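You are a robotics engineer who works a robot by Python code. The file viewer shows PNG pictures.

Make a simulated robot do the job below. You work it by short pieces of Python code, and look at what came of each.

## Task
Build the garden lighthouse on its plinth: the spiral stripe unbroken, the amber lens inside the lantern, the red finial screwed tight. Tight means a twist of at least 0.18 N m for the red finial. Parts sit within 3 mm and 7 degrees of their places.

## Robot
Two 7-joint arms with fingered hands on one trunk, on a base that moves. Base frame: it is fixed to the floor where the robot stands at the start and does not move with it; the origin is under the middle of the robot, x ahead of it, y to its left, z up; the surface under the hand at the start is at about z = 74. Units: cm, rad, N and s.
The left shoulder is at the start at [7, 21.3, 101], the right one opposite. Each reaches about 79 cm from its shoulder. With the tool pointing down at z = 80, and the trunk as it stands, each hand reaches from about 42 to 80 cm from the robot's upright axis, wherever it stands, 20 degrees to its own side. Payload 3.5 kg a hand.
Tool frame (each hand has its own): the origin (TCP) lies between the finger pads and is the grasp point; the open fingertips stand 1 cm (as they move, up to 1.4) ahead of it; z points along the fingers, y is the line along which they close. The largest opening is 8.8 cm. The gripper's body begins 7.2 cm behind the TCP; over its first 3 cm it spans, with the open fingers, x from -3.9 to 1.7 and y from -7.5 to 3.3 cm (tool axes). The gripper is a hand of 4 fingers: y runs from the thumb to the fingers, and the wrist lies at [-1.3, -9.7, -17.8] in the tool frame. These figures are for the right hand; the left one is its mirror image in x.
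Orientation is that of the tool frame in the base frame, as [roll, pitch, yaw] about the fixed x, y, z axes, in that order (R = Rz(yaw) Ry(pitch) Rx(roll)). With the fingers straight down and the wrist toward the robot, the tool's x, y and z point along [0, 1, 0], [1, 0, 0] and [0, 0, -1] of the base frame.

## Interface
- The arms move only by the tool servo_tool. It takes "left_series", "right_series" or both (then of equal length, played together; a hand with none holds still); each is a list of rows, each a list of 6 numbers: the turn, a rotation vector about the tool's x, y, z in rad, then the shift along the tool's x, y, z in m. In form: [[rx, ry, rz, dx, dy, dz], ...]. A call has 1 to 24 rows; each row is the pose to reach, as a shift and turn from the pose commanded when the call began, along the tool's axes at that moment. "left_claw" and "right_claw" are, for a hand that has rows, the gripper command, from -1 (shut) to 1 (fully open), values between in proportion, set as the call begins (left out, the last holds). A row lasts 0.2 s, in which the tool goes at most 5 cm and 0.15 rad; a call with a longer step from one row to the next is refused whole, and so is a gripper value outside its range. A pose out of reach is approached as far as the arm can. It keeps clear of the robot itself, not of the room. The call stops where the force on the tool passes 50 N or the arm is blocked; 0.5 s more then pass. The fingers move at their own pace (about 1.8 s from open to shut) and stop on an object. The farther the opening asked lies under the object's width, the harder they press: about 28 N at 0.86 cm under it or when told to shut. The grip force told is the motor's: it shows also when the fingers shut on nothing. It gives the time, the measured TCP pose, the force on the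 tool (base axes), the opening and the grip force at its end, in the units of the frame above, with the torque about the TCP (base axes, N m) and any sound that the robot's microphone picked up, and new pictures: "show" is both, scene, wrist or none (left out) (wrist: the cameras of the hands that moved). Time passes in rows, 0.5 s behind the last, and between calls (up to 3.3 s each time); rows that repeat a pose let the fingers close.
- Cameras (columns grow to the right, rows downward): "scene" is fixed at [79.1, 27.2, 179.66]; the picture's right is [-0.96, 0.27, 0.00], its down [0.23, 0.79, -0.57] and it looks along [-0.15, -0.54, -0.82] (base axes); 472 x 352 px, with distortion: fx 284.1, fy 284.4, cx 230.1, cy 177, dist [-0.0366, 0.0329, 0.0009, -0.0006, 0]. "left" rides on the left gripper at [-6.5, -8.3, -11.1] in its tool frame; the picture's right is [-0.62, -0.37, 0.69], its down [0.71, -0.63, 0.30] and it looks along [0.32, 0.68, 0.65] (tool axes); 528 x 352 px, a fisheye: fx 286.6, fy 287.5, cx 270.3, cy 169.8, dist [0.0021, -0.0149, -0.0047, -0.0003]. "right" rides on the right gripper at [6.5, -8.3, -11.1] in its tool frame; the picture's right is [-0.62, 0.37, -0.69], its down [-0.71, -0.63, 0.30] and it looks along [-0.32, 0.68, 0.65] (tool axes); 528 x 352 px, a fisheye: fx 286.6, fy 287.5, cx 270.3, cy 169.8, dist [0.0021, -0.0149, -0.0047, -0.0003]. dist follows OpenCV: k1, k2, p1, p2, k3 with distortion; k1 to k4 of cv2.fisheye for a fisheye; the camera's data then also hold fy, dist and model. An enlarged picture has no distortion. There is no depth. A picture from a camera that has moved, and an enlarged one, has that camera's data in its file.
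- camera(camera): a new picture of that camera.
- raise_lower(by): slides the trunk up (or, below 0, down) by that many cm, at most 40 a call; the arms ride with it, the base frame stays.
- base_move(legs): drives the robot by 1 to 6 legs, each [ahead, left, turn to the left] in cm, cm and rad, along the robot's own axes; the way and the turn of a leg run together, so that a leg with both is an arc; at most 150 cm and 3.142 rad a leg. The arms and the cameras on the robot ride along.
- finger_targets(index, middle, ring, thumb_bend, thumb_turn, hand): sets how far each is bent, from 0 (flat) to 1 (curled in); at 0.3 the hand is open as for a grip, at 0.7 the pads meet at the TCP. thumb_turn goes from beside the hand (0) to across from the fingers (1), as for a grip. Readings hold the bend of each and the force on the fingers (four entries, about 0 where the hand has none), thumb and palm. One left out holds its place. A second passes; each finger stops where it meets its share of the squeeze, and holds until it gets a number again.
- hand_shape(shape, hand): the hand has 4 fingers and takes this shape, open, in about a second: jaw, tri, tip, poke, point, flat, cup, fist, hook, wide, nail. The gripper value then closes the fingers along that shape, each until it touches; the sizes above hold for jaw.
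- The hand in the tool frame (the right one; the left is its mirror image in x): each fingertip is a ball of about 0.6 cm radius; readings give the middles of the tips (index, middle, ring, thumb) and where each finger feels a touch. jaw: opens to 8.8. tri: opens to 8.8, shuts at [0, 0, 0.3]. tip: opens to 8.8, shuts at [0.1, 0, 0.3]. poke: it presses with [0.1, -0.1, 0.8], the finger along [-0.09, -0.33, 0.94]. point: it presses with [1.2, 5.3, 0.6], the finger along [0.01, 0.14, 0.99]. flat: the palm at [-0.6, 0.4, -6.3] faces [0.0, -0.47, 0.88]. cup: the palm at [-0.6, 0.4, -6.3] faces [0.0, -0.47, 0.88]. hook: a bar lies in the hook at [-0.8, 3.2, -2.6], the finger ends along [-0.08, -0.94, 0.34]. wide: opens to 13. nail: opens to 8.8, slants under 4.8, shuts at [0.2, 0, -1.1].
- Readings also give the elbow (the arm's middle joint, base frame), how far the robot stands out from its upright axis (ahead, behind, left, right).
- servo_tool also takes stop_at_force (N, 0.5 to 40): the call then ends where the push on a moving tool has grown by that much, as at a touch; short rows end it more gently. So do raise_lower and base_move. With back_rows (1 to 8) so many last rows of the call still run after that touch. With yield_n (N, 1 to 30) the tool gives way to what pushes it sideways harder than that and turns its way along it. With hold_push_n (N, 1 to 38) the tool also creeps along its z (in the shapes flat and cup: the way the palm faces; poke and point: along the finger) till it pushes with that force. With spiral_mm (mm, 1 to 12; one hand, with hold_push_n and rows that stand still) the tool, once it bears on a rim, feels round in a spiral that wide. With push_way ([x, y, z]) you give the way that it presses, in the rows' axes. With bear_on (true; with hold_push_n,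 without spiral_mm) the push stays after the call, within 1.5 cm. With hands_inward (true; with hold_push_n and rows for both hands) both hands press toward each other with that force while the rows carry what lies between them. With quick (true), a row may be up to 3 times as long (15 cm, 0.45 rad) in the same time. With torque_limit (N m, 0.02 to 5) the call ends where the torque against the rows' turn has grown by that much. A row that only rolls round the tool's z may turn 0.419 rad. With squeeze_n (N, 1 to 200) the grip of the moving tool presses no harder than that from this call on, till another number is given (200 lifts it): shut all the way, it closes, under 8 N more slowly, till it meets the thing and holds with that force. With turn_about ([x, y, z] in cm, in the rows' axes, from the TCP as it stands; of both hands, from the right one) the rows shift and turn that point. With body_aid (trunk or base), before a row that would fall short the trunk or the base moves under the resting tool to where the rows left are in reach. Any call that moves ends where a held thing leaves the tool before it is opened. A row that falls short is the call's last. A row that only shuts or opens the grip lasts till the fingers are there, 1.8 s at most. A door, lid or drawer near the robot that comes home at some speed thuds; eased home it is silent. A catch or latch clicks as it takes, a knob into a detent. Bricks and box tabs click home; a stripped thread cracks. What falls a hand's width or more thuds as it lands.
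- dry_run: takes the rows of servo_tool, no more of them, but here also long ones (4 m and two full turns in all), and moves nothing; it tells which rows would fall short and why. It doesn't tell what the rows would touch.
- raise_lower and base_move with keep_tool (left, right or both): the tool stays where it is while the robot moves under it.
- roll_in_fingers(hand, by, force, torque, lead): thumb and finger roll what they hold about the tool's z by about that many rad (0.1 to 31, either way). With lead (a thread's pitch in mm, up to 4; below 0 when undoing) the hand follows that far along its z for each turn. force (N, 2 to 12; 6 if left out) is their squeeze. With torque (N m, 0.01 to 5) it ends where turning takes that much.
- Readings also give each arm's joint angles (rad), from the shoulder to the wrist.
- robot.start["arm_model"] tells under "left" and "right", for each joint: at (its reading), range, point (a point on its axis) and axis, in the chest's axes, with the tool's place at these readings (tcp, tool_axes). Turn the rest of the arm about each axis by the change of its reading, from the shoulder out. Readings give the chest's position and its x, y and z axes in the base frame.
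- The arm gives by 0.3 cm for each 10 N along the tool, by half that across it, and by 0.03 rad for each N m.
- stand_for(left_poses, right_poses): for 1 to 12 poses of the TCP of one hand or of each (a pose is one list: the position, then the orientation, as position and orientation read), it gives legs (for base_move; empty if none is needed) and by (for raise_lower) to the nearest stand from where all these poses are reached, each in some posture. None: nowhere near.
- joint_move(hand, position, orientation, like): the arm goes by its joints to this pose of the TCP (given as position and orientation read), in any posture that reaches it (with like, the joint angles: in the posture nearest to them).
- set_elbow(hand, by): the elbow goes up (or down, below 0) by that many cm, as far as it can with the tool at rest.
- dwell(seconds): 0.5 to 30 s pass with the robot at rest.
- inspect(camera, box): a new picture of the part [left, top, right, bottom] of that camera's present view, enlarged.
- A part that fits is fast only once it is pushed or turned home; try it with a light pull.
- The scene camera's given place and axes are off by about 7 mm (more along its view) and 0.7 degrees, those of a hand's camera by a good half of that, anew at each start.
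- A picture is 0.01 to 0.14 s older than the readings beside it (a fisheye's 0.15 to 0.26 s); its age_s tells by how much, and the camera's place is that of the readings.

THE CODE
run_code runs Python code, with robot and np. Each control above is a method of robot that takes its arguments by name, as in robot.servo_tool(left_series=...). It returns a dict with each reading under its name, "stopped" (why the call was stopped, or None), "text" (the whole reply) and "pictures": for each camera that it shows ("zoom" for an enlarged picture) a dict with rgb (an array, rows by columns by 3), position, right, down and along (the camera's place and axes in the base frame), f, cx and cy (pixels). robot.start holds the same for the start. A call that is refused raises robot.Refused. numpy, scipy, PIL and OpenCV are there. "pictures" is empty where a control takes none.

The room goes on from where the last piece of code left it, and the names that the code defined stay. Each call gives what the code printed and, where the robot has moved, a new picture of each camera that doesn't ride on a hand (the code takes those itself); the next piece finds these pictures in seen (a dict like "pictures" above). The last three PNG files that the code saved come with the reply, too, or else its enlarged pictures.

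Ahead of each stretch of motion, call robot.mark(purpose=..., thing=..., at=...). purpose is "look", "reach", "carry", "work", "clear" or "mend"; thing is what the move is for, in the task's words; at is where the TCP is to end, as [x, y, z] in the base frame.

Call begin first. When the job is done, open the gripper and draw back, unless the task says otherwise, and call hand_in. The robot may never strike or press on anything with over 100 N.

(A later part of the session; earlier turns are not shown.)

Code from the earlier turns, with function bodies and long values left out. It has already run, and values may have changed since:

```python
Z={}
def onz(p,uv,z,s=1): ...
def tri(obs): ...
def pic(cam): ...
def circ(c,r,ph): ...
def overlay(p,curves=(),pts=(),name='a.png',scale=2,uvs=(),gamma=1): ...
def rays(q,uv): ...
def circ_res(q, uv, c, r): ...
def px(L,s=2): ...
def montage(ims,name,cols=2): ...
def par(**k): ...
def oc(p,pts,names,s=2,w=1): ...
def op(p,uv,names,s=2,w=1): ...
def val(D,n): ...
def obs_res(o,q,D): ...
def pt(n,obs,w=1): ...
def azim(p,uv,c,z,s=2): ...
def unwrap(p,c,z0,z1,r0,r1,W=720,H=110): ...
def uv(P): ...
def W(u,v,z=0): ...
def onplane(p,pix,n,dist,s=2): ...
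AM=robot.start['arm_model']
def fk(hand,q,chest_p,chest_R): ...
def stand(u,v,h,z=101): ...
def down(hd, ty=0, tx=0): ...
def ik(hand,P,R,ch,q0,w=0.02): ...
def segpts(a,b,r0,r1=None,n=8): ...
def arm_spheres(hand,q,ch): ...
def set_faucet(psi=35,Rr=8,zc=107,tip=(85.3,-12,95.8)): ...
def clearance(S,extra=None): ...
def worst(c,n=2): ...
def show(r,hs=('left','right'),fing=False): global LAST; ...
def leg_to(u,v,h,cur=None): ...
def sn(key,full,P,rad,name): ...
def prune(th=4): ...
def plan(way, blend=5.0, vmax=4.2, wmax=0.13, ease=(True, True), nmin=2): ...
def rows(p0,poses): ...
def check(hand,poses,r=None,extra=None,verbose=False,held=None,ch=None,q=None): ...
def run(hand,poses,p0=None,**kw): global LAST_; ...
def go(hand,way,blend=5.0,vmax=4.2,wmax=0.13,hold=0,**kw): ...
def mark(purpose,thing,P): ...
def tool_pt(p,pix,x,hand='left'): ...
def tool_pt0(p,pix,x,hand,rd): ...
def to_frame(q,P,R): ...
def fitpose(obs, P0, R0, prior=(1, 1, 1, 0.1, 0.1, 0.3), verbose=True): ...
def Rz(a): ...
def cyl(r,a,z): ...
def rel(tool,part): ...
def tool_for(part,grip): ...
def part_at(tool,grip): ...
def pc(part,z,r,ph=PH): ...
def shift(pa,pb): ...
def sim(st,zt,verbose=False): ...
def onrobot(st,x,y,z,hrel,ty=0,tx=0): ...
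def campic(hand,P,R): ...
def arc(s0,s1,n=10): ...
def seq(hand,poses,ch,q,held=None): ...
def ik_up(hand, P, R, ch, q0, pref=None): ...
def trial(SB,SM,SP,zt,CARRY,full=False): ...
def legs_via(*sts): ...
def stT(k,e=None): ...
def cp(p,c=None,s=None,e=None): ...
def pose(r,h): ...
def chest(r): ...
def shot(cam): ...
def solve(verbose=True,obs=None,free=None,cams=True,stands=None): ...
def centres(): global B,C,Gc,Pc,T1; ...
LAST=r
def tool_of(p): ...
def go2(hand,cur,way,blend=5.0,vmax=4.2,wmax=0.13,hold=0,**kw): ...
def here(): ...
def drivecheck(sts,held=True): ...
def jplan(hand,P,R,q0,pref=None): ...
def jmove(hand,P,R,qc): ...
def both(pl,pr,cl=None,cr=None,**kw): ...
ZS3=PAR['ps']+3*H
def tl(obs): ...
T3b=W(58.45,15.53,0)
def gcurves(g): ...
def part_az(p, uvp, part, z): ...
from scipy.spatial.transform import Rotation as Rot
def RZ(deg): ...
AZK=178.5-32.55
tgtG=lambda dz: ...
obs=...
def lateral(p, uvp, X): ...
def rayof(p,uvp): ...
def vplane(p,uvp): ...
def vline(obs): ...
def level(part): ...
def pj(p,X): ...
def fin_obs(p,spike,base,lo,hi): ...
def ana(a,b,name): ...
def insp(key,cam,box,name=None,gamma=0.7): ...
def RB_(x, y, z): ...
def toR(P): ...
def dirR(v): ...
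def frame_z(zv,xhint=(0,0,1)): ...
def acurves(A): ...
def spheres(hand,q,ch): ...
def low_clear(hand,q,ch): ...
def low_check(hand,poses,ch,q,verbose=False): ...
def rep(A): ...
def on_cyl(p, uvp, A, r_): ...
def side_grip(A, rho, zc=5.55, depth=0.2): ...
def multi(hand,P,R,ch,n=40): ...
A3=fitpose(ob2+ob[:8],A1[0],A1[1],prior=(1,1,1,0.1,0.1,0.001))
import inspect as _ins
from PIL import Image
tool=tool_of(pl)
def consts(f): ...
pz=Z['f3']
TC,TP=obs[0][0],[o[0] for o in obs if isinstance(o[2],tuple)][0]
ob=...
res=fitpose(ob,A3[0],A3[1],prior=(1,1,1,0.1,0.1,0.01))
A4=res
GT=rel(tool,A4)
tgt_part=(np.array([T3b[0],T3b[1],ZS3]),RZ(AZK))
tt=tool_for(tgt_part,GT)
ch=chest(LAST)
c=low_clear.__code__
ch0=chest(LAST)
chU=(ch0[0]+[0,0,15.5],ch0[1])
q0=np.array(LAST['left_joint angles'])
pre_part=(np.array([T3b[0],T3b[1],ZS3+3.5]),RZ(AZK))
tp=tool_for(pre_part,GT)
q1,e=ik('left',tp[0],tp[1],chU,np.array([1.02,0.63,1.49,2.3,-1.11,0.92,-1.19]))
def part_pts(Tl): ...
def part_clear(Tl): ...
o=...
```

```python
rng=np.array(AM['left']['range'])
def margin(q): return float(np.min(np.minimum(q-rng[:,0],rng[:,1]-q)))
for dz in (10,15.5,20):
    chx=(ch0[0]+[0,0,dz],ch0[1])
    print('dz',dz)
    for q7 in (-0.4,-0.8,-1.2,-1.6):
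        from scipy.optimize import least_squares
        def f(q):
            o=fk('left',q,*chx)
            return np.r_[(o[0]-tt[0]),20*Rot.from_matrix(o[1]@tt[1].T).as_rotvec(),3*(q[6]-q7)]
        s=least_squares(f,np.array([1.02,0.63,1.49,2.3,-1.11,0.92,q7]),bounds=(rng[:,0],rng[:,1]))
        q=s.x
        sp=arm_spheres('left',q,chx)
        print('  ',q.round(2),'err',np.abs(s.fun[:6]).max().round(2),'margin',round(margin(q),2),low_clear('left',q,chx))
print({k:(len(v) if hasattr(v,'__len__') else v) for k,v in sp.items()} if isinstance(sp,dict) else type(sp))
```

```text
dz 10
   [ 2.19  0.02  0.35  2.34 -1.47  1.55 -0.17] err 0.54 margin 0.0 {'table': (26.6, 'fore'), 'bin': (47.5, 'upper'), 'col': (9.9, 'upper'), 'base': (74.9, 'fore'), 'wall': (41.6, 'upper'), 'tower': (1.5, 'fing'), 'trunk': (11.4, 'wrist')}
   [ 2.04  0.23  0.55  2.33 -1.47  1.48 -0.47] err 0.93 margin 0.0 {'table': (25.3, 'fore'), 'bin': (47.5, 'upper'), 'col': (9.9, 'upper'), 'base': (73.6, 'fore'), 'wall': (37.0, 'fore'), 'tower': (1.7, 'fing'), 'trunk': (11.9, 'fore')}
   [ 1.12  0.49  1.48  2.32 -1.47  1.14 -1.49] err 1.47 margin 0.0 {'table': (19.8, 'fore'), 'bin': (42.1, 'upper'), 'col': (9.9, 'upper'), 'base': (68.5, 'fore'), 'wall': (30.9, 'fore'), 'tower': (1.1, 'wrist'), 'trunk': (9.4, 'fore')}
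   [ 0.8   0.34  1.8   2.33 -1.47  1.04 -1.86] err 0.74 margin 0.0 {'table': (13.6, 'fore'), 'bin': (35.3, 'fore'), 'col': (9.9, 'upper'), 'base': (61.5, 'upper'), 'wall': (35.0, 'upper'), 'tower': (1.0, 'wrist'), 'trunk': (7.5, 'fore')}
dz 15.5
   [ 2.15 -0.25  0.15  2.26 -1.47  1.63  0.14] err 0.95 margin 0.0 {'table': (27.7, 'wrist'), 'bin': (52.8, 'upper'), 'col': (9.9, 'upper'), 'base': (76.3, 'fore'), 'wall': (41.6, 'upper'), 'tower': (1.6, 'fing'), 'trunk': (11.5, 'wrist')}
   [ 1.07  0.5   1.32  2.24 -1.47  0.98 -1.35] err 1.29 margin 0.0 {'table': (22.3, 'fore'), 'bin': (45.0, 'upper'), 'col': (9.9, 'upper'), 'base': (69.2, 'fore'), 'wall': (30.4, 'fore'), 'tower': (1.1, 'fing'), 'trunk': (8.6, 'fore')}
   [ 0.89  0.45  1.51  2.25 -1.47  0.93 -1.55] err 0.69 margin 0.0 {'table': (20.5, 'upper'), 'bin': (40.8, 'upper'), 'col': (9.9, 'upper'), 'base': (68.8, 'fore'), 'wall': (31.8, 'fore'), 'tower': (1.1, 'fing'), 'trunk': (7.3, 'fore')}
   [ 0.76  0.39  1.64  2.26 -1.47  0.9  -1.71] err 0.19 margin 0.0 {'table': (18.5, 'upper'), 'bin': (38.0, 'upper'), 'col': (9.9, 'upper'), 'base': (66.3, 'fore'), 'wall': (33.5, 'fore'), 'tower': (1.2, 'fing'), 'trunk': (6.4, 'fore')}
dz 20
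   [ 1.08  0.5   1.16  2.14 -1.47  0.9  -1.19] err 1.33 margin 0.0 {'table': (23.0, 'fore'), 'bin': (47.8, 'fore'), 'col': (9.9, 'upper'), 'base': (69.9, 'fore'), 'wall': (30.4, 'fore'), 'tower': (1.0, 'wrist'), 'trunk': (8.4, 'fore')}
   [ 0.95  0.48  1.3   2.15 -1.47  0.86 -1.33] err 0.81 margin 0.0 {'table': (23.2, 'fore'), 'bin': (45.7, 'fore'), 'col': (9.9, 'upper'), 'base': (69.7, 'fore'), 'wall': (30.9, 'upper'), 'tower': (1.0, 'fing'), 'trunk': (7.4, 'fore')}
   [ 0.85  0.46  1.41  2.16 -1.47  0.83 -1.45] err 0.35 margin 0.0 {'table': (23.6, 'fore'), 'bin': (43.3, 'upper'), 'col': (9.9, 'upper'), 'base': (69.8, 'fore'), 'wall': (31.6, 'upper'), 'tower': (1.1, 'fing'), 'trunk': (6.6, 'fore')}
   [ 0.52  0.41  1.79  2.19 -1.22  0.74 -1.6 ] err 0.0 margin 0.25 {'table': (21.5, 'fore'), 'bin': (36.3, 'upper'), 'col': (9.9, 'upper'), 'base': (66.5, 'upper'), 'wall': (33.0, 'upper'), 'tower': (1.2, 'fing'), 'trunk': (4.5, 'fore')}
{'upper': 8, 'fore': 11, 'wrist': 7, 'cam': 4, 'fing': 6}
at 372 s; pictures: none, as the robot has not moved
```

```python
hd0=np.degrees(LAST['robot x, y, heading'][2]); B0=np.array(LAST['robot x, y, heading'][:2])
def ch_for(ah,lf,turn,dz):
    Rb=RZ(hd0); Rn=RZ(hd0+turn)
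    Bn=np.r_[B0,0]+Rb@np.array([ah,lf,0])
    off=Rb.T@(ch0[0]-np.r_[B0,0])
    return (Bn+Rn@off+[0,0,dz], RZ(turn)@ch0[1])
def best(hand,Tl,chx,seed):
    rg=np.array(AM[hand]['range']); mid=rg.mean(1); half=(rg[:,1]-rg[:,0])/2
    def f(q):
        o=fk(hand,q,*chx)
        m=np.minimum(q-rg[:,0],rg[:,1]-q)
        return np.r_[10*(o[0]-Tl[0]),200*Rot.from_matrix(o[1]@Tl[1].T).as_rotvec(),2*np.maximum(0,0.6-m),0.05*(q-seed)]
    s=least_squares(f,np.clip(seed,rg[:,0]+.01,rg[:,1]-.01),bounds=(rg[:,0],rg[:,1]))
    q=s.x; m=np.minimum(q-rg[:,0],rg[:,1]-q)
    return q,round(float(np.abs(s.fun[:6]).max()/10),2),round(float(m.min()),2)
print(np.array(AM['right']['range']).round(2).tolist())
qr0=np.array(LAST['right_joint angles'])
Pf=np.array([57.7,-18.4,112.65])
for c in [(0,0,0,15.5),(-6,0,0,15.5),(-10,0,0,15.5),(-14,0,0,15.5),(0,0,12,15.5),(-8,0,8,15.5),(-10,0,0,22)]:
    chx=ch_for(*c)
    q,e,m=best('left',tt,chx,np.array([0.9,0.5,1.5,2.1,-1.0,0.9,-1.2]))
    print(c,'L',q.round(2),e,m)
    for hd in (85,60,35,10):
        q,e,m=best('right',(Pf,down(hd)),chx,qr0)
        print('      R',hd,q.round(2),e,m)
```

```text
[[-1.15, 2.97], [-0.4, 2.57], [-2.57, 2.57], [0.03, 2.51], [-1.47, 1.47], [-2.01, 2.01], [-3.0, 3.0]]
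(0, 0, 0, 15.5) L [ 0.32  0.21  2.13  2.29 -1.04  0.81 -1.88] 0.0 0.22
      R 85 [ 2.37  0.34  0.92  1.54  0.36 -0.82 -1.32] 0.0 0.59
      R 60 [ 2.37  0.41  1.09  1.7   0.64 -0.47 -1.02] 0.0 0.6
      R 35 [ 2.39  0.36  1.19  1.79  0.88 -0.23 -0.6 ] 0.0 0.58
      R 10 [ 2.52  0.17  1.08  1.79  0.98 -0.21 -0.09] 0.0 0.44
(-6, 0, 0, 15.5) L [ 0.65  0.4   1.97  2.08 -0.89  0.91 -1.35] 0.0 0.43
      R 85 [ 2.29  0.19  0.78  1.21  0.17 -0.99 -1.28] 0.0 0.59
      R 60 [ 2.37  0.24  0.85  1.43  0.39 -0.64 -1.  ] 0.0 0.6
      R 35 [ 2.37  0.24  1.02  1.52  0.73 -0.35 -0.7 ] 0.0 0.6
      R 10 [ 2.43  0.1   1.01  1.52  0.93 -0.26 -0.26] 0.0 0.5
(-10, 0, 0, 15.5) L [ 1.11  0.54  1.55  1.93 -0.78  1.   -0.76] 0.0 0.58
      R 85 [ 2.16  0.09  0.77  0.9   0.18 -1.14 -1.33] 0.0 0.49
      R 60 [ 2.24  0.18  0.95  1.16  0.54 -0.72 -1.17] 0.0 0.58
      R 35 [ 2.25  0.19  1.08  1.28  0.81 -0.39 -0.86] 0.0 0.59
      R 10 [ 2.35  0.03  0.96  1.3   0.91 -0.32 -0.37] 0.0 0.44
(-14, 0, 0, 15.5) L [ 0.96  0.48  1.85  1.79 -0.52  0.87 -0.75] 0.0 0.72
      R 85 [ 1.89 -0.12  0.68  0.22 -0.   -1.48 -1.21] 0.06 0.18
      R 60 [ 2.16  0.05  0.82  0.85  0.43 -0.9  -1.15] 0.0 0.45
      R 35 [ 2.15  0.08  1.1   0.97  0.87 -0.48 -1.03] 0.0 0.48
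      R 10 [ 2.26 -0.05  0.92  1.03  0.91 -0.4  -0.51] 0.0 0.35
(0, 0, 12, 15.5) L [ 0.53  0.17  1.93  2.12 -0.9   0.86 -1.58] 0.0 0.4
      R 85 [ 2.37  0.68  1.07  1.73  0.74 -0.69 -1.45] 0.0 0.6
      R 60 [ 2.39  0.72  1.17  1.89  0.88 -0.37 -1.03] 0.0 0.58
      R 35 [ 2.97 -0.32 -0.15  2.02 -0.59 -0.26 -0.02] 0.0 0.0
      R 10 [ 2.97 -0.4  -0.04  1.96 -0.34 -0.36  0.41] 1.23 0.0
(-8, 0, 8, 15.5) L [ 0.96  0.36  1.72  1.89 -0.69  0.93 -0.9 ] 0.0 0.63
      R 85 [ 2.4   0.2   0.3   1.25 -0.48 -0.95 -0.86] 0.0 0.57
      R 60 [ 2.37  0.43  0.88  1.47  0.56 -0.59 -1.1 ] 0.0 0.6
      R 35 [ 2.37  0.41  1.01  1.57  0.83 -0.3  -0.75] 0.0 0.6
      R 10 [ 2.48  0.23  0.89  1.59  0.92 -0.25 -0.24] 0.0 0.49
(-10, 0, 0, 22) L [ 0.89  0.49  1.61  1.81 -0.86  0.8  -0.88] 0.0 0.61
      R 85 [ 2.06  0.13  0.88  0.98  0.38 -0.98 -1.54] 0.0 0.53
      R 60 [ 2.18  0.19  0.83  1.28  0.35 -0.59 -1.09] 0.0 0.59
      R 35 [ 2.2   0.19  0.95  1.41  0.64 -0.28 -0.76] 0.0 0.59
      R 10 [ 2.22  0.08  1.    1.4   0.91 -0.13 -0.35] 0.0 0.48
at 372 s; pictures: none, as the robot has not moved
```

```python
c=robot.inspect(camera='scene',box=[340,230,472,352])
z=c['pictures']['zoom']
Image.fromarray((255*(z['rgb']/255.)**0.6).astype('uint8')).resize((z['rgb'].shape[1]*2,z['rgb'].shape[0]*2),Image.LANCZOS).save('z1.png')
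pr=shot('right')
Image.fromarray((255*(pr['rgb']/255.)**0.8).astype('uint8')).resize((1056,704),Image.LANCZOS).save('r.png')
ps=shot('scene')
for uvp in [(389,330),(471,311),(390,351)]:
    print(uvp,[toR(onz(ps,uvp,zz)).round(1).tolist() for zz in (0,20,45,75)])
```

```text
(389, 330) [[-38.1, 5.6, 0.0], [-29.2, 10.5, 20.0], [-18.0, 16.7, 45.0], [-4.6, 24.1, 75.0]]
(471, 311) [[-83.5, -18.9, 0.0], [-69.5, -11.2, 20.0], [-52.0, -1.7, 45.0], [-31.0, 9.8, 75.0]]
(390, 351) [[-38.4, 16.0, 0.0], [-29.5, 19.8, 20.0], [-18.2, 24.5, 45.0], [-4.8, 30.1, 75.0]]
at 372 s; pictures: z1.png, r.png
```

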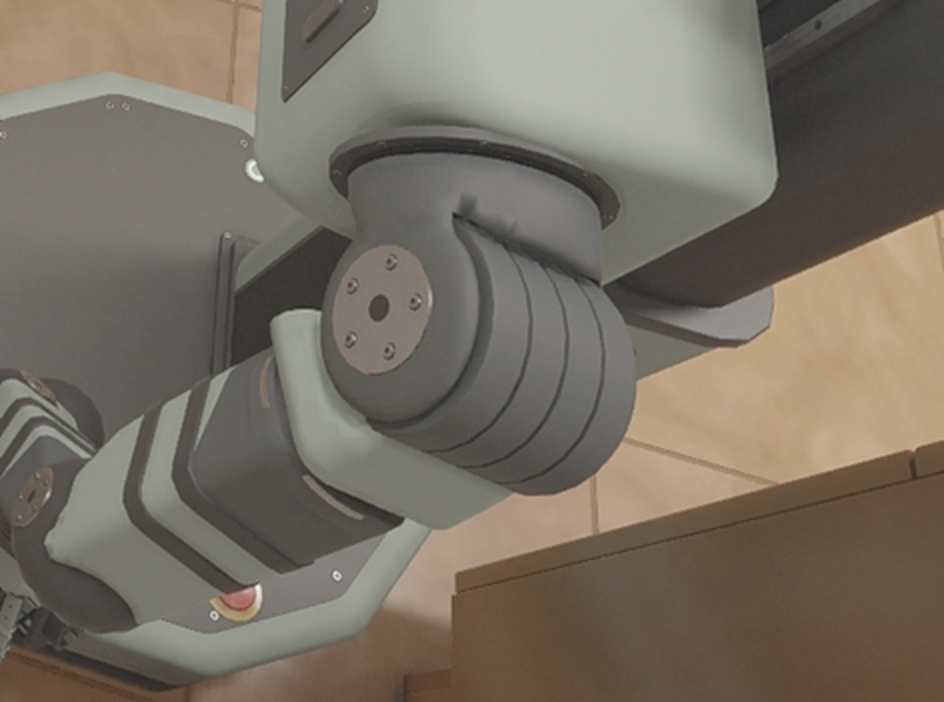

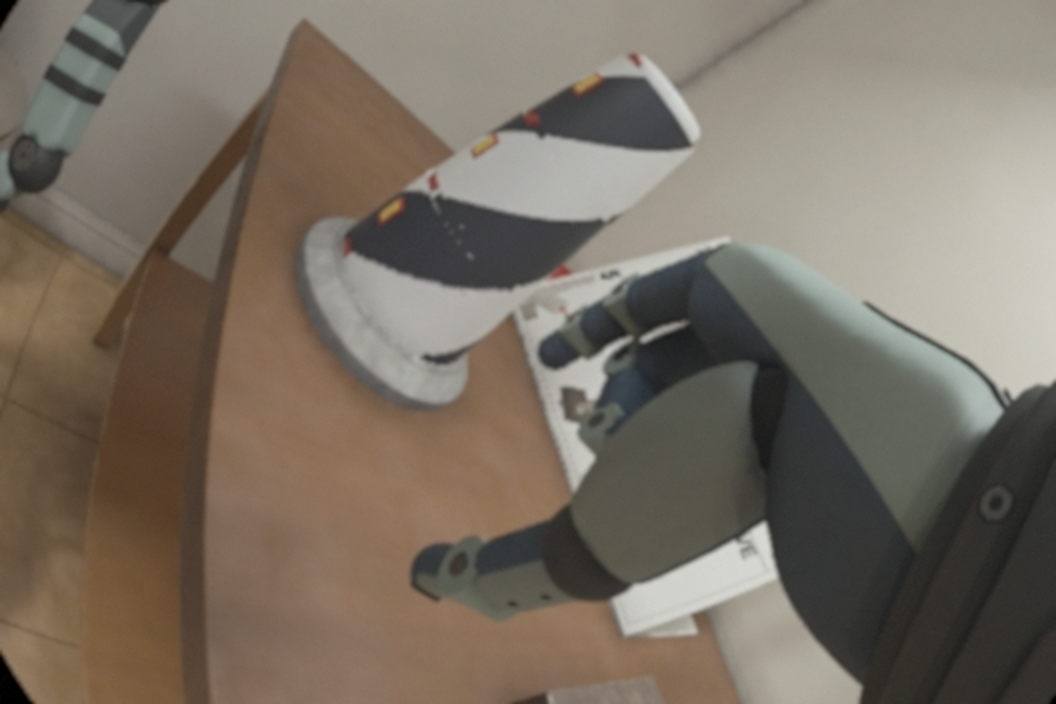

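```python
RF=RZ(hd0); BF=np.r_[B0,0]
def toF(P): return (np.asarray(P)-BF)@RF
def fromF(p): return BF+RF@np.asarray(p,float)
print(toF(tt[0]),toR(tt[0]))
for c in [(0,0,15,15.5),(0,0,15,20),(0,0,20,18),(0,0,25,18)]:
    chx=ch_for(*c)
    q,e,m=best('left',tt,chx,np.array([0.9,0.5,1.5,2.1,-1.0,0.9,-1.2]))
    print(c,'L',q.round(2),e,m)
    for hd in (100,85,60,35):
        q,e,m=best('right',(Pf,down(hd)),chx,np.array([2.4,0.6,0.5,1.8,0.3,-0.5,-1.0]))
        q2,e2,m2=best('right',(Pf,down(hd)),chx,qr0)
        print('      R',hd,q.round(2),e,m,'|',q2.round(2),e2,m2)
import time
t=time.time(); sp=arm_spheres('left',q0,chU); print(time.time()-t, sp['cam'][0], sp['fing'])
```

```text
[ 48.48  -0.11 105.47] [ 48.48  -0.08 105.47]
(0, 0, 15, 15.5) L [ 0.64  0.17  1.82  2.07 -0.89  0.88 -1.46] 0.0 0.44
      R 100 [ 2.37  0.7   1.04  1.65  0.77 -0.87 -1.72] 0.0 0.6 | [ 2.66  0.16 -0.07  1.64 -0.88 -0.84 -0.9 ] 0.0 0.3
      R 85 [ 2.37  0.77  1.12  1.77  0.83 -0.65 -1.47] 0.0 0.6 | [ 2.77  0.13 -0.08  1.78 -0.72 -0.68 -0.81] 0.0 0.2
      R 60 [ 2.42  0.79  1.15  1.93  0.91 -0.35 -1.02] 0.0 0.55 | [ 2.42  0.79  1.15  1.93  0.91 -0.36 -1.02] 0.0 0.55
      R 35 [ 2.53  0.67  1.09  2.03  1.01 -0.17 -0.51] 0.0 0.44 | [ 2.97 -0.37 -0.27  2.06 -0.68 -0.24 -0.01] 0.0 0.0
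(0, 0, 15, 20) L [ 0.6   0.22  1.76  1.99 -0.87  0.75 -1.36] 0.0 0.52
      R 100 [ 2.37  0.7   0.88  1.74  0.58 -0.79 -1.66] 0.0 0.6 | [ 2.61  0.15 -0.07  1.71 -0.79 -0.75 -1.03] 0.0 0.36
      R 85 [ 2.37  0.77  0.96  1.85  0.66 -0.57 -1.44] 0.0 0.6 | [ 2.7   0.16 -0.04  1.85 -0.6  -0.58 -0.94] 0.0 0.27
      R 60 [ 2.32  0.82  1.14  2.    0.87 -0.23 -1.04] 0.0 0.51 | [ 2.32  0.82  1.14  2.    0.87 -0.23 -1.03] 0.0 0.51
      R 35 [ 2.45  0.69  1.04  2.11  0.95 -0.04 -0.49] 0.0 0.41 | [ 2.45  0.69  1.04  2.11  0.95 -0.04 -0.49] 0.0 0.41
(0, 0, 20, 18) L [ 0.81  0.17  1.6   1.96 -0.88  0.86 -1.19] 0.0 0.56
      R 100 [ 2.37  0.86  1.03  1.77  0.84 -0.77 -1.74] 0.0 0.6 | [ 2.69  0.15 -0.23  1.76 -0.9  -0.75 -0.98] 0.0 0.27
      R 85 [ 2.38  0.92  1.09  1.89  0.87 -0.57 -1.48] 0.0 0.59 | [ 2.76  0.05 -0.31  1.89 -0.87 -0.57 -0.84] 0.0 0.2
      R 60 [ 2.44  0.93  1.11  2.05  0.95 -0.27 -1.01] 0.0 0.46 | [ 2.93  0.09 -0.15  2.08 -0.45 -0.35 -0.62] 0.0 0.04
      R 35 [ 2.54  0.8   1.04  2.15  1.05 -0.09 -0.48] 0.0 0.36 | [ 2.97 -0.28 -0.27  2.18 -0.56 -0.17 -0.11] 0.0 0.0
(0, 0, 25, 18) L [ 0.96  0.11  1.46  1.89 -0.82  0.89 -0.98] 0.0 0.51
      R 100 [ 2.44  0.99  1.01  1.84  0.93 -0.74 -1.76] 0.0 0.53 | [ 2.75  0.16 -0.38  1.84 -0.94 -0.73 -1.01] 0.0 0.22
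      R 85 [ 2.45  1.05  1.07  1.95  0.96 -0.54 -1.49] 0.0 0.5 | [ 2.8   0.05 -0.46  1.96 -0.93 -0.55 -0.87] 0.0 0.17
      R 60 [ 2.49  1.06  1.11  2.12  1.05 -0.26 -1.01] 0.0 0.4 | [ 2.89 -0.12 -0.5   2.13 -0.82 -0.3  -0.56] 0.0 0.08
      R 35 [ 2.6   0.92  1.02  2.22  1.14 -0.08 -0.46] 0.0 0.29 | [ 2.97 -0.32 -0.44  2.25 -0.64 -0.16 -0.14] 0.0 0.0
0.0008246898651123047 (array([38.1 ,  9.95, 55.49]), np.float64(2.5)) [(array([41.14, 22.79, 49.5 ]), np.float64(2.8)), (array([41.31, 23.97, 46.7 ]), np.float64(2.5)), (array([41.48, 25.16, 43.89]), np.float64(2.2)), (array([37.43, 18.64, 52.16]), np.float64(2.0)), (array([34.68, 18.01, 50.15]), np.float64(1.5)), (array([31.92, 17.38, 48.13]), np.float64(1.0))]
at 372 s; pictures: none, as the robot has not moved
```

```python
P,R=pose(LAST,'left')
mark('mend','fallen lighthouse top (lift it off the robot base)',P+[0,0,20.5])
poses=[(P+np.array([0,0,dz]),R) for dz in (0.2,0.5,0.9,1.4,1.9,2.3,2.5,2.5,2.5,2.5)]
r=robot.servo_tool(left_series=rows((P,R),poses))
show(r,('left',),True)
print(r.get('left_mean force'))
```

```text
t 374.4 stopped: None base [ 9.59 15.83] -0.3 chest z 101.31 {}
  left uv [19.34 37.19 31.88] hd 67.4 z [-0.45 -0.17 -0.87] F [0.7, 0.2, -1.7] M [-0.03, 0.01, 0.02] w 4.4 grip 7.8 q [0.379, 0.426, 1.283, 1.183, 0.808, 0.883, 0.244] elb [26.32 46.74 75.22]
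   tips [[-0.67, 3.38, 0.57], [1.13, 3.48, 0.52], [2.7, 8.25, -1.98], [0.35, -2.33, 0.5]] bend [0.4, 0.43, 0.0, 0.34, 1.0] ff [5.2, 3.0, 0.0, 0.0, 7.2, 0.0] {'left_touch': [[-0.73, 3.3, -0.03], [1.11, 3.45, 0.58], None, [0.26, -2.28, 0.47]]}
[-0.02, 0.2, -2.52]
at 374 s; pictures: scene
```

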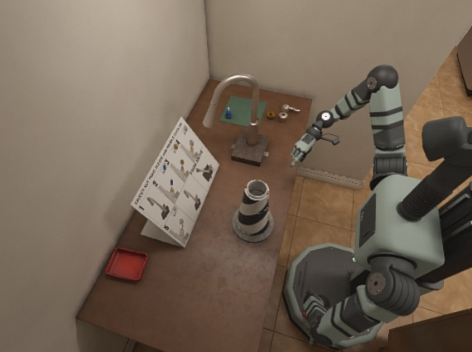

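```python
pl=shot('left')
tool=tool_of(pl)
A5=part_at(tool,GT)
sn('f4',pl,A5[0]+A5[1][:,2]*7,8.5,'z1.png')
overlay(Z['f4'],acurves(A5),name='z1.png',scale=2,gamma=0.6)
```

```text
at 374 s; pictures: z1.png
```

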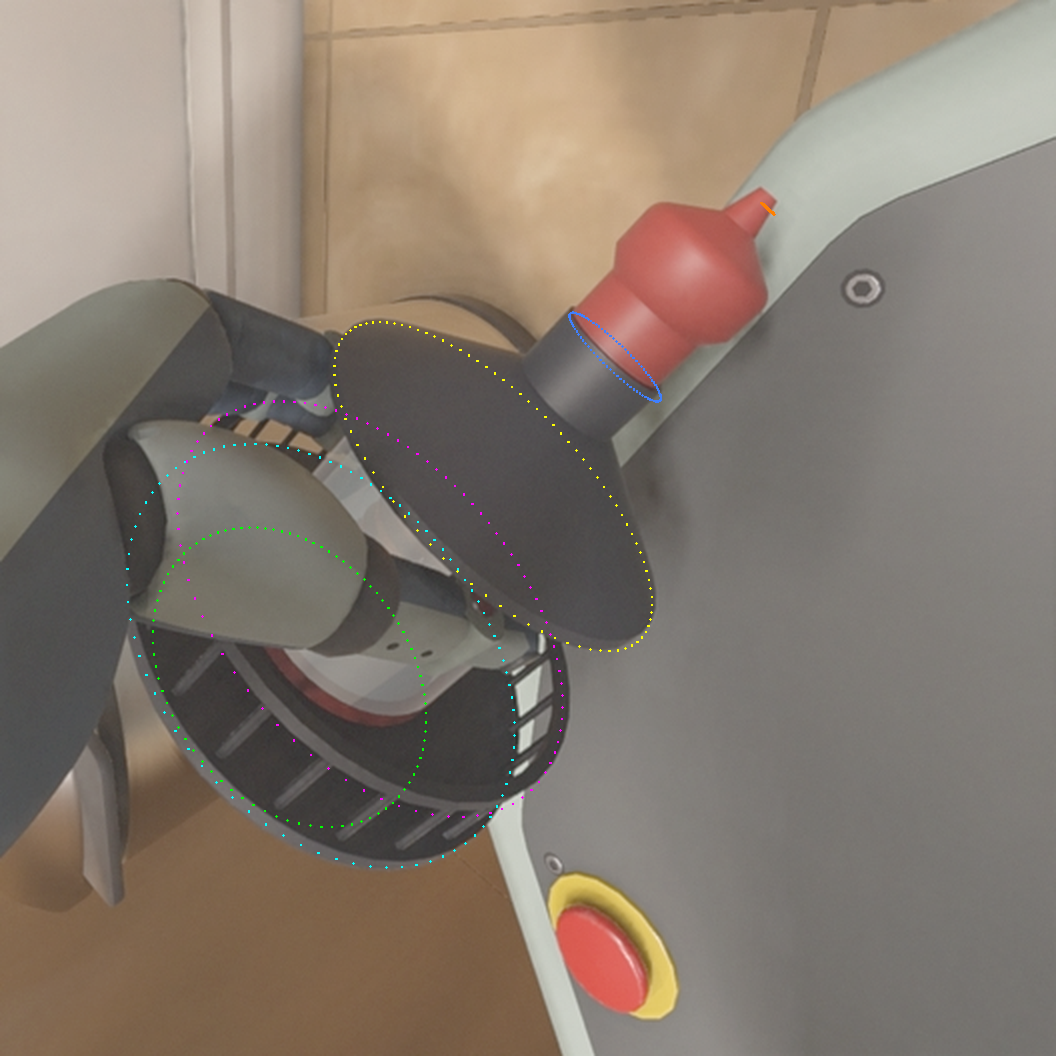

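```python
r=robot.raise_lower(by=18)
show(r,('left','right'),True)
if not r['stopped'] and r['left_finger_force']>5:
    mark('mend','fallen lighthouse top (turn to a stand from which it can be put back)',pose(r,'left')[0])
    r=robot.base_move(legs=[[0,0,0.26]],keep_tool='both')
    show(r,('left','right'),True)
```

```text
t 377.1 stopped: None base [ 9.59 15.83] -0.3 chest z 119.33 {}
  left uv [19.28 37.07 49.87] hd 67.2 z [-0.45 -0.17 -0.87] F [0.0, -0.2, -1.7] M [-0.06, -0.02, -0.01] w 4.4 grip 7.4 q [0.361, 0.433, 1.314, 1.182, 0.799, 0.897, 0.209] elb [25.81 46.83 93.17]
   tips [[-0.67, 3.38, 0.57], [1.13, 3.48, 0.52], [2.7, 8.25, -1.98], [0.35, -2.33, 0.5]] bend [0.4, 0.43, 0.0, 0.34, 1.0] ff [5.3, 3.2, 0.1, 0.1, 7.1, 0.1] {'left_touch': [[-0.67, 3.3, 0.05], [1.19, 3.36, 0.57], None, [0.3, -2.34, 0.44]]}
  right uv [ 47.16  -8.2  106.88] hd 61.9 z [ 0.21  0.37 -0.9 ] F [-0.9, -0.3, -0.1] M [0.02, -0.02, -0.01] w 6.6 grip 0.0 q [2.735, 0.454, -0.754, 2.253, -1.141, -0.457, -1.478] elb [ 28.7  -20.06 142.19]
   tips [[0.01, 3.87, 0.28], [-0.82, -0.34, -4.03], [-2.05, -0.62, -4.72], [0.01, -4.02, 0.25]] bend [0.4, 0.93, 0.95, 0.39, 1.0] ff [0.0, 0.0, 0.1, 0.0, 0.0, 0.0] {}
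t 379.8 stopped: None base [ 9.39 15.9 ] 14.6 chest z 119.34 {}
  left uv [19.36 37.11 49.84] hd 67.3 z [-0.45 -0.17 -0.88] F [0.0, -0.4, -2.5] M [-0.02, 0.02, -0.02] w 4.4 grip 8.5 q [0.459, 0.286, 1.251, 1.077, 0.866, 0.902, 0.063] elb [21.28 46.58 92.88]
   tips [[-0.67, 3.38, 0.57], [1.13, 3.48, 0.52], [2.7, 8.25, -1.98], [0.35, -2.33, 0.5]] bend [0.4, 0.43, 0.0, 0.34, 1.0] ff [5.1, 3.1, 0.1, 0.1, 7.0, 0.0] {'left_touch': [[-0.69, 3.23, -0.02], [1.13, 3.39, 0.63], None, [0.35, -2.27, 0.47]]}
  right uv [ 47.02  -8.36 106.97] hd 62.0 z [ 0.2   0.38 -0.9 ] F [-0.7, -0.1, -0.4] M [0.02, -0.02, 0.0] w 6.6 grip 0.1 q [2.93, 0.532, -1.29, 2.344, -1.21, -0.609, -1.621] elb [ 31.88 -18.4  142.43]
   tips [[0.01, 3.87, 0.28], [-0.82, -0.34, -4.03], [-2.05, -0.62, -4.72], [0.01, -4.02, 0.25]] bend [0.4, 0.93, 0.95, 0.39, 1.0] ff [0.0, 0.1, 0.0, 0.1, 0.0, 0.1] {}
at 380 s; pictures: scene
```

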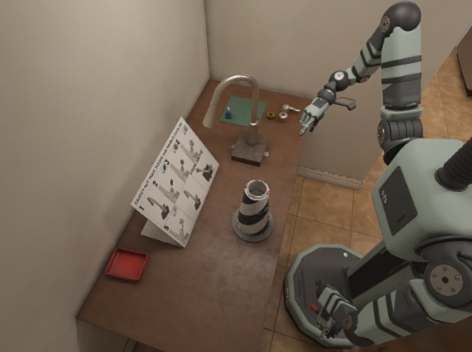

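```python
chN=chest(LAST); q0=np.array(LAST['left_joint angles'])
hdN=np.degrees(LAST['robot x, y, heading'][2]); BN=np.r_[LAST['robot x, y, heading'][:2],0]; RN=RZ(hdN)
def toN(P): return (np.asarray(P)-BN)@RN
def boxd(c,lo,hi):
    return np.linalg.norm(np.maximum(np.maximum(np.array(lo)-c,c-np.array(hi)),0),axis=1)-np.maximum(0,np.min(np.minimum(c-np.array(lo),np.array(hi)-c),axis=1))
def clr(q,withpart=True,hand='left',chx=None):
    chx=chx or chN
    sp=arm_spheres(hand,q,chx); o=fk(hand,q,*chx)
    L=[(c,r_,k) for k,v in sp.items() for c,r_ in v]
    if withpart:
        A=part_at((o[0],o[1]),GT)
        L+=[(A[0]+A[1][:,2]*z,r_,'part') for z,r_ in [(7.5,4.4),(12.5,2.3),(1.0,1.0)]]
        L+=[(A[0]+A[1]@np.array([3.7*np.cos(a),3.7*np.sin(a),2.2]),2.3,'part') for a in np.arange(6)*np.pi/3]
    C=np.array([l[0] for l in L]); rr=np.array([l[1] for l in L]); nm=np.array([l[2] for l in L])
    F=toF(C); N=toN(C)
    d={}
    d['table']=boxd(F,(35.5,-90,0),(100,62,74.2))-rr
    d['bin']=np.hypot(np.maximum(0,np.hypot(F[:,0]+7.8,F[:,1]-47)-14.5),np.maximum(0,F[:,2]-65))-rr
    d['col']=boxd(N,(-25,-12,0),(-6,12,150))-rr
    d['wall']=69-F[:,1]-rr
    d['cab']=F[:,0]+32-rr
    d['tower']=np.hypot(np.maximum(0,np.hypot(F[:,0]-48.5,F[:,1])-np.interp(F[:,2],[74,100],[7.5,4.2])),np.maximum(0,F[:,2]-100.6))-rr
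    tz=chx[0][2]
    d['trunk']=np.where(nm=='upper',99,boxd(N,(-12,-15,tz-22),(14,15,tz+15))-rr)
    return d,nm,o
def summ(q,**kw):
    d,nm,o=clr(q,**kw)
    return {k:(round(float(v.min()),1),str(nm[v.argmin()])) for k,v in d.items()}
pre_part=(np.array([T3b[0],T3b[1],ZS3+4.0]),RZ(AZK))
tp=tool_for(pre_part,GT)
qE,e,m=best('left',tp,chN,np.array([0.7,0.25,1.7,2.05,-0.9,0.85,-1.3])); print(qE.round(2),e,m,summ(qE))
from scipy.special import comb
SS=np.linspace(0,1,19)
def bez(ctrl,s):
    n=len(ctrl)-1
    return sum(comb(n,i)*s**i*(1-s)**(n-i)*ctrl[i] for i in range(n+1))
want={'table':7,'bin':7,'col':6,'wall':10,'cab':10,'trunk':5}
def cost(x):
    ctrl=[q0]+list(x.reshape(-1,7))+[qE]
    Q=np.array([bez(ctrl,s) for s in SS]); out=[]; Ps=[]
    for s,q in zip(SS,Q):
        d,nm,o=clr(q); Ps.append(o[0])
        for k,w in want.items(): out.append(0.5*max(0,w-d[k].min()))
        out.append(0.7*max(0,np.interp(s,[0,0.8,1],[6,6,1.5])-d['tower'].min()))
        out+=list(5*np.maximum(0,0.3-np.minimum(q-rng[:,0],rng[:,1]-q)))
    Ps=np.array(Ps)
    return np.r_[out,3*np.diff(Q,axis=0).ravel(),0.08*np.diff(Ps,axis=0).ravel(),6*np.diff(Q,2,axis=0).ravel()]
x0=np.array([q0+(qE-q0)*s+np.array([-0.2,0.4,-0.3,0.3,0,0,0]) for s in (0.25,0.5,0.75)]).ravel()
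t=time.time()
s=least_squares(cost,x0,max_nfev=25); print(time.time()-t,s.cost)
ctrl=[q0]+list(s.x.reshape(-1,7))+[qE]
for s_ in np.linspace(0,1,11):
    q=bez(ctrl,s_); d,nm,o=clr(q)
    A=part_at((o[0],o[1]),GT)
    print(round(s_,1),toF(o[0]).round(1),q.round(2),'ax',A[1][2,2].round(2),{k:v for k,v in summ(q).items() if v[0]<12})
```

```text
[ 0.66  0.16  1.85  2.1  -0.9   0.93 -1.49] 0.0 0.42 {'table': (22.4, 'upper'), 'bin': (30.5, 'upper'), 'col': (9.8, 'upper'), 'wall': (34.5, 'upper'), 'cab': (27.1, 'upper'), 'tower': (2.8, 'part'), 'trunk': (6.9, 'fore')}
21.686283111572266 4.212033299620415
0.0 [ 9.5 21.2 50. ] [0.46 0.29 1.25 1.08 0.87 0.9  0.06] ax -0.27 {'bin': (9.3, 'part'), 'col': (9.8, 'upper'), 'trunk': (7.9, 'fore')}
0.1 [11.2 13.1 52.6] [ 0.5   0.32  1.28  1.28  0.77  0.79 -0.06] ax -0.1 {'col': (9.8, 'upper'), 'trunk': (8.3, 'fore')}
0.2 [12.8  5.8 57.2] [ 0.53  0.37  1.31  1.47  0.67  0.65 -0.18] ax 0.11 {'col': (9.8, 'upper'), 'trunk': (8.2, 'fore')}
0.3 [14.9 -0.5 63.4] [ 0.57  0.41  1.35  1.64  0.56  0.53 -0.3 ] ax 0.36 {'col': (9.8, 'upper'), 'trunk': (7.6, 'fore')}
0.4 [17.8 -5.9 71. ] [ 0.6   0.43  1.4   1.79  0.44  0.44 -0.43] ax 0.6 {'table': (10.8, 'fing'), 'col': (9.8, 'upper'), 'trunk': (6.5, 'fore')}
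0.5 [ 21.5 -10.2  79.5] [ 0.63  0.42  1.45  1.91  0.29  0.39 -0.58] ax 0.81 {'table': (6.8, 'fing'), 'col': (9.8, 'upper'), 'trunk': (5.5, 'cam')}
0.6 [ 25.7 -13.2  88.4] [ 0.66  0.38  1.5   2.01  0.11  0.4  -0.74] ax 0.95 {'table': (9.6, 'part'), 'col': (9.8, 'upper'), 'tower': (11.5, 'fing'), 'trunk': (4.7, 'fore')}
0.7 [ 30.7 -14.3  97.3] [ 0.68  0.32  1.57  2.07 -0.1   0.46 -0.92] ax 0.99 {'col': (9.8, 'upper'), 'tower': (9.1, 'fing'), 'trunk': (5.4, 'fore')}
0.8 [ 36.5 -12.8 105. ] [ 0.69  0.26  1.65  2.11 -0.34  0.58 -1.11] ax 0.99 {'col': (9.8, 'upper'), 'tower': (5.5, 'fing'), 'trunk': (6.3, 'fore')}
0.9 [ 42.8  -8.1 109.7] [ 0.69  0.19  1.74  2.12 -0.61  0.74 -1.3 ] ax 0.99 {'col': (9.8, 'upper'), 'tower': (3.9, 'part'), 'trunk': (6.7, 'fore')}
1.0 [ 48.5  -0.1 109.5] [ 0.66  0.16  1.85  2.1  -0.9   0.93 -1.49] ax 1.0 {'col': (9.8, 'upper'), 'tower': (2.8, 'part'), 'trunk': (6.9, 'fore')}
at 380 s; pictures: none, as the robot has not moved
```

```python
qR=np.array(LAST['right_joint angles'])
spR=arm_spheres('right',qR,chN)
CR=np.array([c for v in spR.values() for c,r_ in v]); RR=np.array([r_ for v in spR.values() for c,r_ in v])
def cost(x):
    ctrl=[q0]+list(x.reshape(-1,7))+[qE]
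    Q=np.array([bez(ctrl,s) for s in SS]); out=[]; Ps=[]
    for s,q in zip(SS,Q):
        d,nm,o=clr(q); Ps.append(o[0])
        for k,w in want.items(): out.append(0.5*max(0,w-d[k].min()))
        out.append(0.7*max(0,np.interp(s,[0,0.85,1],[6,5,2.0])-d['tower'].min()))
        out+=list(5*np.maximum(0,0.3-np.minimum(q-rng[:,0],rng[:,1]-q)))
        out.append(0.15*max(0,np.interp(s,[0,0.8,1],[5,3,-1])-toF(o[0])[1]))
    Ps=np.array(Ps)
    return np.r_[out,3*np.diff(Q,axis=0).ravel(),0.08*np.diff(Ps,axis=0).ravel(),6*np.diff(Q,2,axis=0).ravel()]
t=time.time()
s=least_squares(cost,s.x,max_nfev=25); print(time.time()-t,s.cost)
ctrl=[q0]+list(s.x.reshape(-1,7))+[qE]
for s_ in np.linspace(0,1,11):
    q=bez(ctrl,s_); d,nm,o=clr(q)
    A=part_at((o[0],o[1]),GT)
    dr=min((np.linalg.norm(CR-c,axis=1)-RR-r_).min() for c,r_ in part_pts((o[0],o[1])))
    print(round(s_,1),toF(o[0]).round(1),q.round(2),'ax',A[1][2,2].round(2),'R',round(dr,1),{k:v for k,v in summ(q).items() if v[0]<9.5})
```

```text
18.459808349609375 6.1208965343274215
0.0 [ 9.5 21.2 50. ] [0.46 0.29 1.25 1.08 0.87 0.9  0.06] ax -0.27 R 69.0 {'bin': (9.3, 'part'), 'trunk': (7.9, 'fore')}
0.1 [11.6 16.5 52. ] [ 0.49  0.44  1.31  1.3   0.68  0.72 -0.08] ax -0.08 R 65.4 {}
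0.2 [13.4 12.2 56.8] [ 0.5   0.61  1.35  1.53  0.49  0.5  -0.22] ax 0.16 R 59.3 {}
0.3 [16.2  8.5 64.6] [ 0.5   0.77  1.39  1.74  0.29  0.28 -0.37] ax 0.44 R 49.5 {}
0.4 [20.   5.6 74.4] [ 0.5   0.88  1.44  1.94  0.09  0.09 -0.51] ax 0.71 R 38.4 {'table': (9.4, 'fing')}
0.5 [24.1  3.7 85. ] [ 0.51  0.93  1.49  2.09 -0.1  -0.04 -0.66] ax 0.91 R 28.9 {'table': (7.0, 'fing'), 'trunk': (7.2, 'fore')}
0.6 [28.1  2.7 95.1] [ 0.53  0.9   1.56  2.21 -0.29 -0.09 -0.82] ax 0.99 R 22.6 {'tower': (7.2, 'fing'), 'trunk': (5.5, 'fore')}
0.7 [ 32.4   2.3 103.7] [ 0.56  0.8   1.63  2.27 -0.47 -0.03 -0.98] ax 0.96 R 16.7 {'tower': (4.5, 'fing'), 'trunk': (4.9, 'fore')}
0.8 [ 37.5   2.3 110.2] [ 0.59  0.63  1.71  2.27 -0.64  0.15 -1.15] ax 0.91 R 13.7 {'tower': (5.5, 'part'), 'trunk': (5.5, 'fore')}
0.9 [ 43.6   2.  112.9] [ 0.63  0.41  1.78  2.22 -0.78  0.46 -1.32] ax 0.94 R 13.9 {'tower': (5.8, 'part'), 'trunk': (6.5, 'fore')}
1.0 [ 48.5  -0.1 109.5] [ 0.66  0.16  1.85  2.1  -0.9   0.93 -1.49] ax 1.0 R 13.9 {'tower': (2.8, 'part'), 'trunk': (6.9, 'fore')}
at 380 s; pictures: none, as the robot has not moved
```

```python
def path_poses(s0,s1,n,ease=(True,True)):
    ss=np.linspace(s0,s1,200)
    O=[fk('left',bez(ctrl,x),*chN)[:2] for x in ss]
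    dl=np.array([max(np.linalg.norm(O[i+1][0]-O[i][0])/4.2,Rot.from_matrix(O[i+1][1]@O[i][1].T).magnitude()/0.125) for i in range(199)])
    cl=np.r_[0,np.cumsum(dl)]
    v=np.ones(n)
    if ease[0]: v[:3]=[0.25,0.55,0.8]
    if ease[1]: v[-3:]=[0.8,0.55,0.25]
    u=np.cumsum(v)/v.sum()*cl[-1]
    print('rows needed',cl[-1].round(1),'have',v.sum())
    return [fk('left',bez(ctrl,x),*chN)[:2] for x in np.interp(u,cl,ss)]
p0=pose(LAST,'left')
o0=fk('left',q0,*chN)
print((p0[0]-o0[0]).round(2),Rot.from_matrix(p0[1]@o0[1].T).as_rotvec().round(3))
PP1=path_poses(0,0.78,23)
rw=rows(p0,PP1)
d=robot.dry_run(left_series=rw)
print(d['text'][:800])
PPall=PP1[1::2]+[PP1[-1]]+path_poses(0.78,1,8)
d=robot.dry_run(left_series=rows(p0,PPall))
print(d['text'][:800])
q=q0
for P_,R_ in PPall:
    q,e=ik('left',P_,R_,chN,q)
    print(toF(P_).round(1),q.round(2),round(e,2),{k:v for k,v in summ(q).items() if v[0]<8})
```

```text
[ 0.21 -0.   -0.2 ] [0. 0. 0.]
rows needed 21.7 have 20.200000000000003
every row is in reach
left fingertips at the last pose, as now bent (base frame): [[51.3, -10.9, 110.9], [51.6, -11.4, 109.2], [57.2, -10.9, 108.2], [46.1, -9.5, 108.6]]
rows needed 5.5 have 5.2
every row is in reach
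left fingertips at the last pose, as now bent (base frame): [[60.8, -18.4, 110.1], [60.7, -18.3, 108.3], [65.0, -15.2, 106.5], [55.0, -18.9, 109.5]]
[10.4 19.5 50.5] [0.49 0.33 1.25 1.15 0.81 0.83 0.03] 0.0 {}
[11.7 16.1 52.4] [ 0.53  0.44  1.25  1.32  0.66  0.68 -0.05] 0.0 {}
[13.1 12.7 56.1] [ 0.55  0.57  1.27  1.5   0.49  0.51 -0.16] 0.0 {}
[15.   9.8 61.3] [ 0.56  0.7   1.3   1.66  0.33  0.36 -0.27] 0.0 {}
[17.4  7.4 67.7] [ 0.56  0.8   1.33  1.81  0.18  0.21 -0.39] 0.0 {}
[20.2  5.5 74.8] [ 0.55  0.88  1.37  1.94  0.05  0.09 -0.5 ] 0.0 {}
[23.   4.1 82.2] [ 0.55  0.92  1.42  2.06 -0.09 -0.01 -0.61] 0.0 {'table': (6.1, 'fing'), 'trunk': (7.9, 'cam')}
[25.8  3.2 89.5] [ 0.55  0.93  1.47  2.15 -0.21 -0.07 -0.72] 0.0 {'trunk': (6.3, 'fore')}
[28.8  2.6 96.8] [ 0.56  0.89  1.54  2.22 -0.35 -0.08 -0.85] 0.0 {'tower': (6.6, 'fing'), 'trunk': (5.3, 'fore')}
[ 32.4   2.3 103.8] [ 0.56  0.8   1.62  2.27 -0.48 -0.03 -0.99] 0.0 {'tower': (4.5, 'fing'), 'trunk': (4.9, 'fore')}
[ 35.7   2.3 108.3] [ 0.57  0.7   1.69  2.28 -0.58  0.07 -1.1 ] 0.0 {'tower': (4.7, 'part'), 'trunk': (5.3, 'fore')}
[ 36.4   2.3 109.1] [ 0.58  0.67  1.7   2.28 -0.6   0.1  -1.12] 0.0 {'tower': (4.9, 'part'), 'trunk': (5.4, 'fore')}
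[ 37.2   2.3 109.8] [ 0.58  0.64  1.72  2.27 -0.62  0.13 -1.14] 0.0 {'tower': (5.3, 'part'), 'trunk': (5.5, 'fore')}
[ 38.9   2.3 111.2] [ 0.59  0.58  1.74  2.27 -0.66  0.21 -1.19] 0.0 {'tower': (6.1, 'part'), 'trunk': (5.7, 'fore')}
[ 41.5   2.2 112.5] [ 0.59  0.49  1.78  2.24 -0.71  0.34 -1.27] 0.0 {'tower': (6.3, 'part'), 'trunk': (6.0, 'fore')}
[ 44.4   1.9 112.8] [ 0.6   0.37  1.82  2.2  -0.77  0.51 -1.35] 0.0 {'tower': (5.6, 'part'), 'trunk': (6.3, 'fore')}
[ 46.5   1.3 112. ] [ 0.61  0.28  1.85  2.16 -0.82  0.67 -1.42] 0.0 {'tower': (4.8, 'part'), 'trunk': (6.4, 'fore')}
[ 47.7   0.6 110.9] [ 0.62  0.21  1.87  2.13 -0.85  0.8  -1.47] 0.0 {'tower': (3.9, 'part'), 'trunk': (6.5, 'fore')}
[ 48.3   0.1 109.9] [ 0.62  0.17  1.87  2.11 -0.87  0.88 -1.5 ] 0.0 {'tower': (3.2, 'part'), 'trunk': (6.4, 'fore')}
[ 48.5  -0.1 109.5] [ 0.62  0.15  1.88  2.1  -0.88  0.92 -1.51] 0.0 {'tower': (2.8, 'part'), 'trunk': (6.4, 'fore')}
at 380 s; pictures: scene
```

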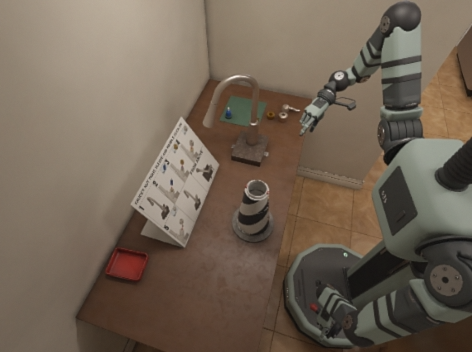

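```python
mark('mend','fallen lighthouse top (carry it back onto the tower)',tt[0])
r=robot.servo_tool(left_series=rows(p0,PP1+[PP1[-1]]))
show(r,('left','right'),True)
print(toF(pose(r,'left')[0]).round(2),toF(PP1[-1][0]).round(2))
```

```text
t 381.2 stopped: stopped in row 5 (left hand): the held thing left the tool; the commanded pose is now the measured one base [ 9.39 15.9 ] 14.6 chest z 119.34 {}
  left uv [21.02 33.09 51.38] hd 66.6 z [-0.42 -0.39 -0.82] F [-0.8, 0.4, -2.3] M [0.0, 0.0, 0.0] w 4.96 grip 9.7 q [0.525, 0.38, 1.223, 1.253, 0.723, 0.738, 0.021] elb [22.03 49.42 94.36]
   tips [[-0.69, 3.7, 0.59], [1.0, 3.83, 0.58], [2.7, 8.25, -1.98], [0.3, -2.8, 0.53]] bend [0.38, 0.4, 0.0, 0.34, 1.0] ff [6.2, 4.0, 0.0, 0.1, 9.0, 0.0] {'left_touch': [[-0.68, 3.23, 0.36], [1.12, 3.33, 0.62], None, [0.34, -2.32, 0.46]]}
  right uv [ 47.04  -8.41 106.95] hd 62.0 z [ 0.2   0.38 -0.9 ] F [-0.6, 0.8, -0.1] M [-0.04, -0.01, 0.0] w 6.6 grip 0.0 q [2.93, 0.531, -1.288, 2.344, -1.21, -0.609, -1.62] elb [ 31.88 -18.4  142.43]
   tips [[0.01, 3.87, 0.28], [-0.82, -0.34, -4.03], [-2.05, -0.62, -4.72], [0.01, -4.02, 0.25]] bend [0.4, 0.93, 0.95, 0.39, 1.0] ff [0.0, 0.0, 0.0, 0.0, 0.1, 0.0] {}
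[11.35 17.31 51.38] [ 36.43   2.29 109.12]
at 381 s; pictures: scene
```

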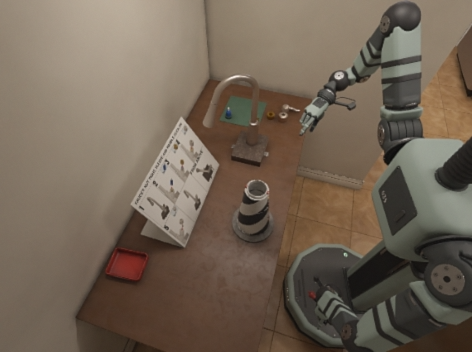

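```python
pl=shot('left'); pr=shot('right')
tool=tool_of(pl)
A5=part_at(tool,GT)
sn('g1',pl,A5[0]+A5[1][:,2]*7,8.5,'z1.png')
overlay(Z['g1'],acurves(A5),name='z1.png',scale=2,gamma=0.6)
overlay(pr,acurves(A5),name='r.png',scale=2,gamma=0.8)
```

```text
at 382 s; pictures: z1.png, r.png
```

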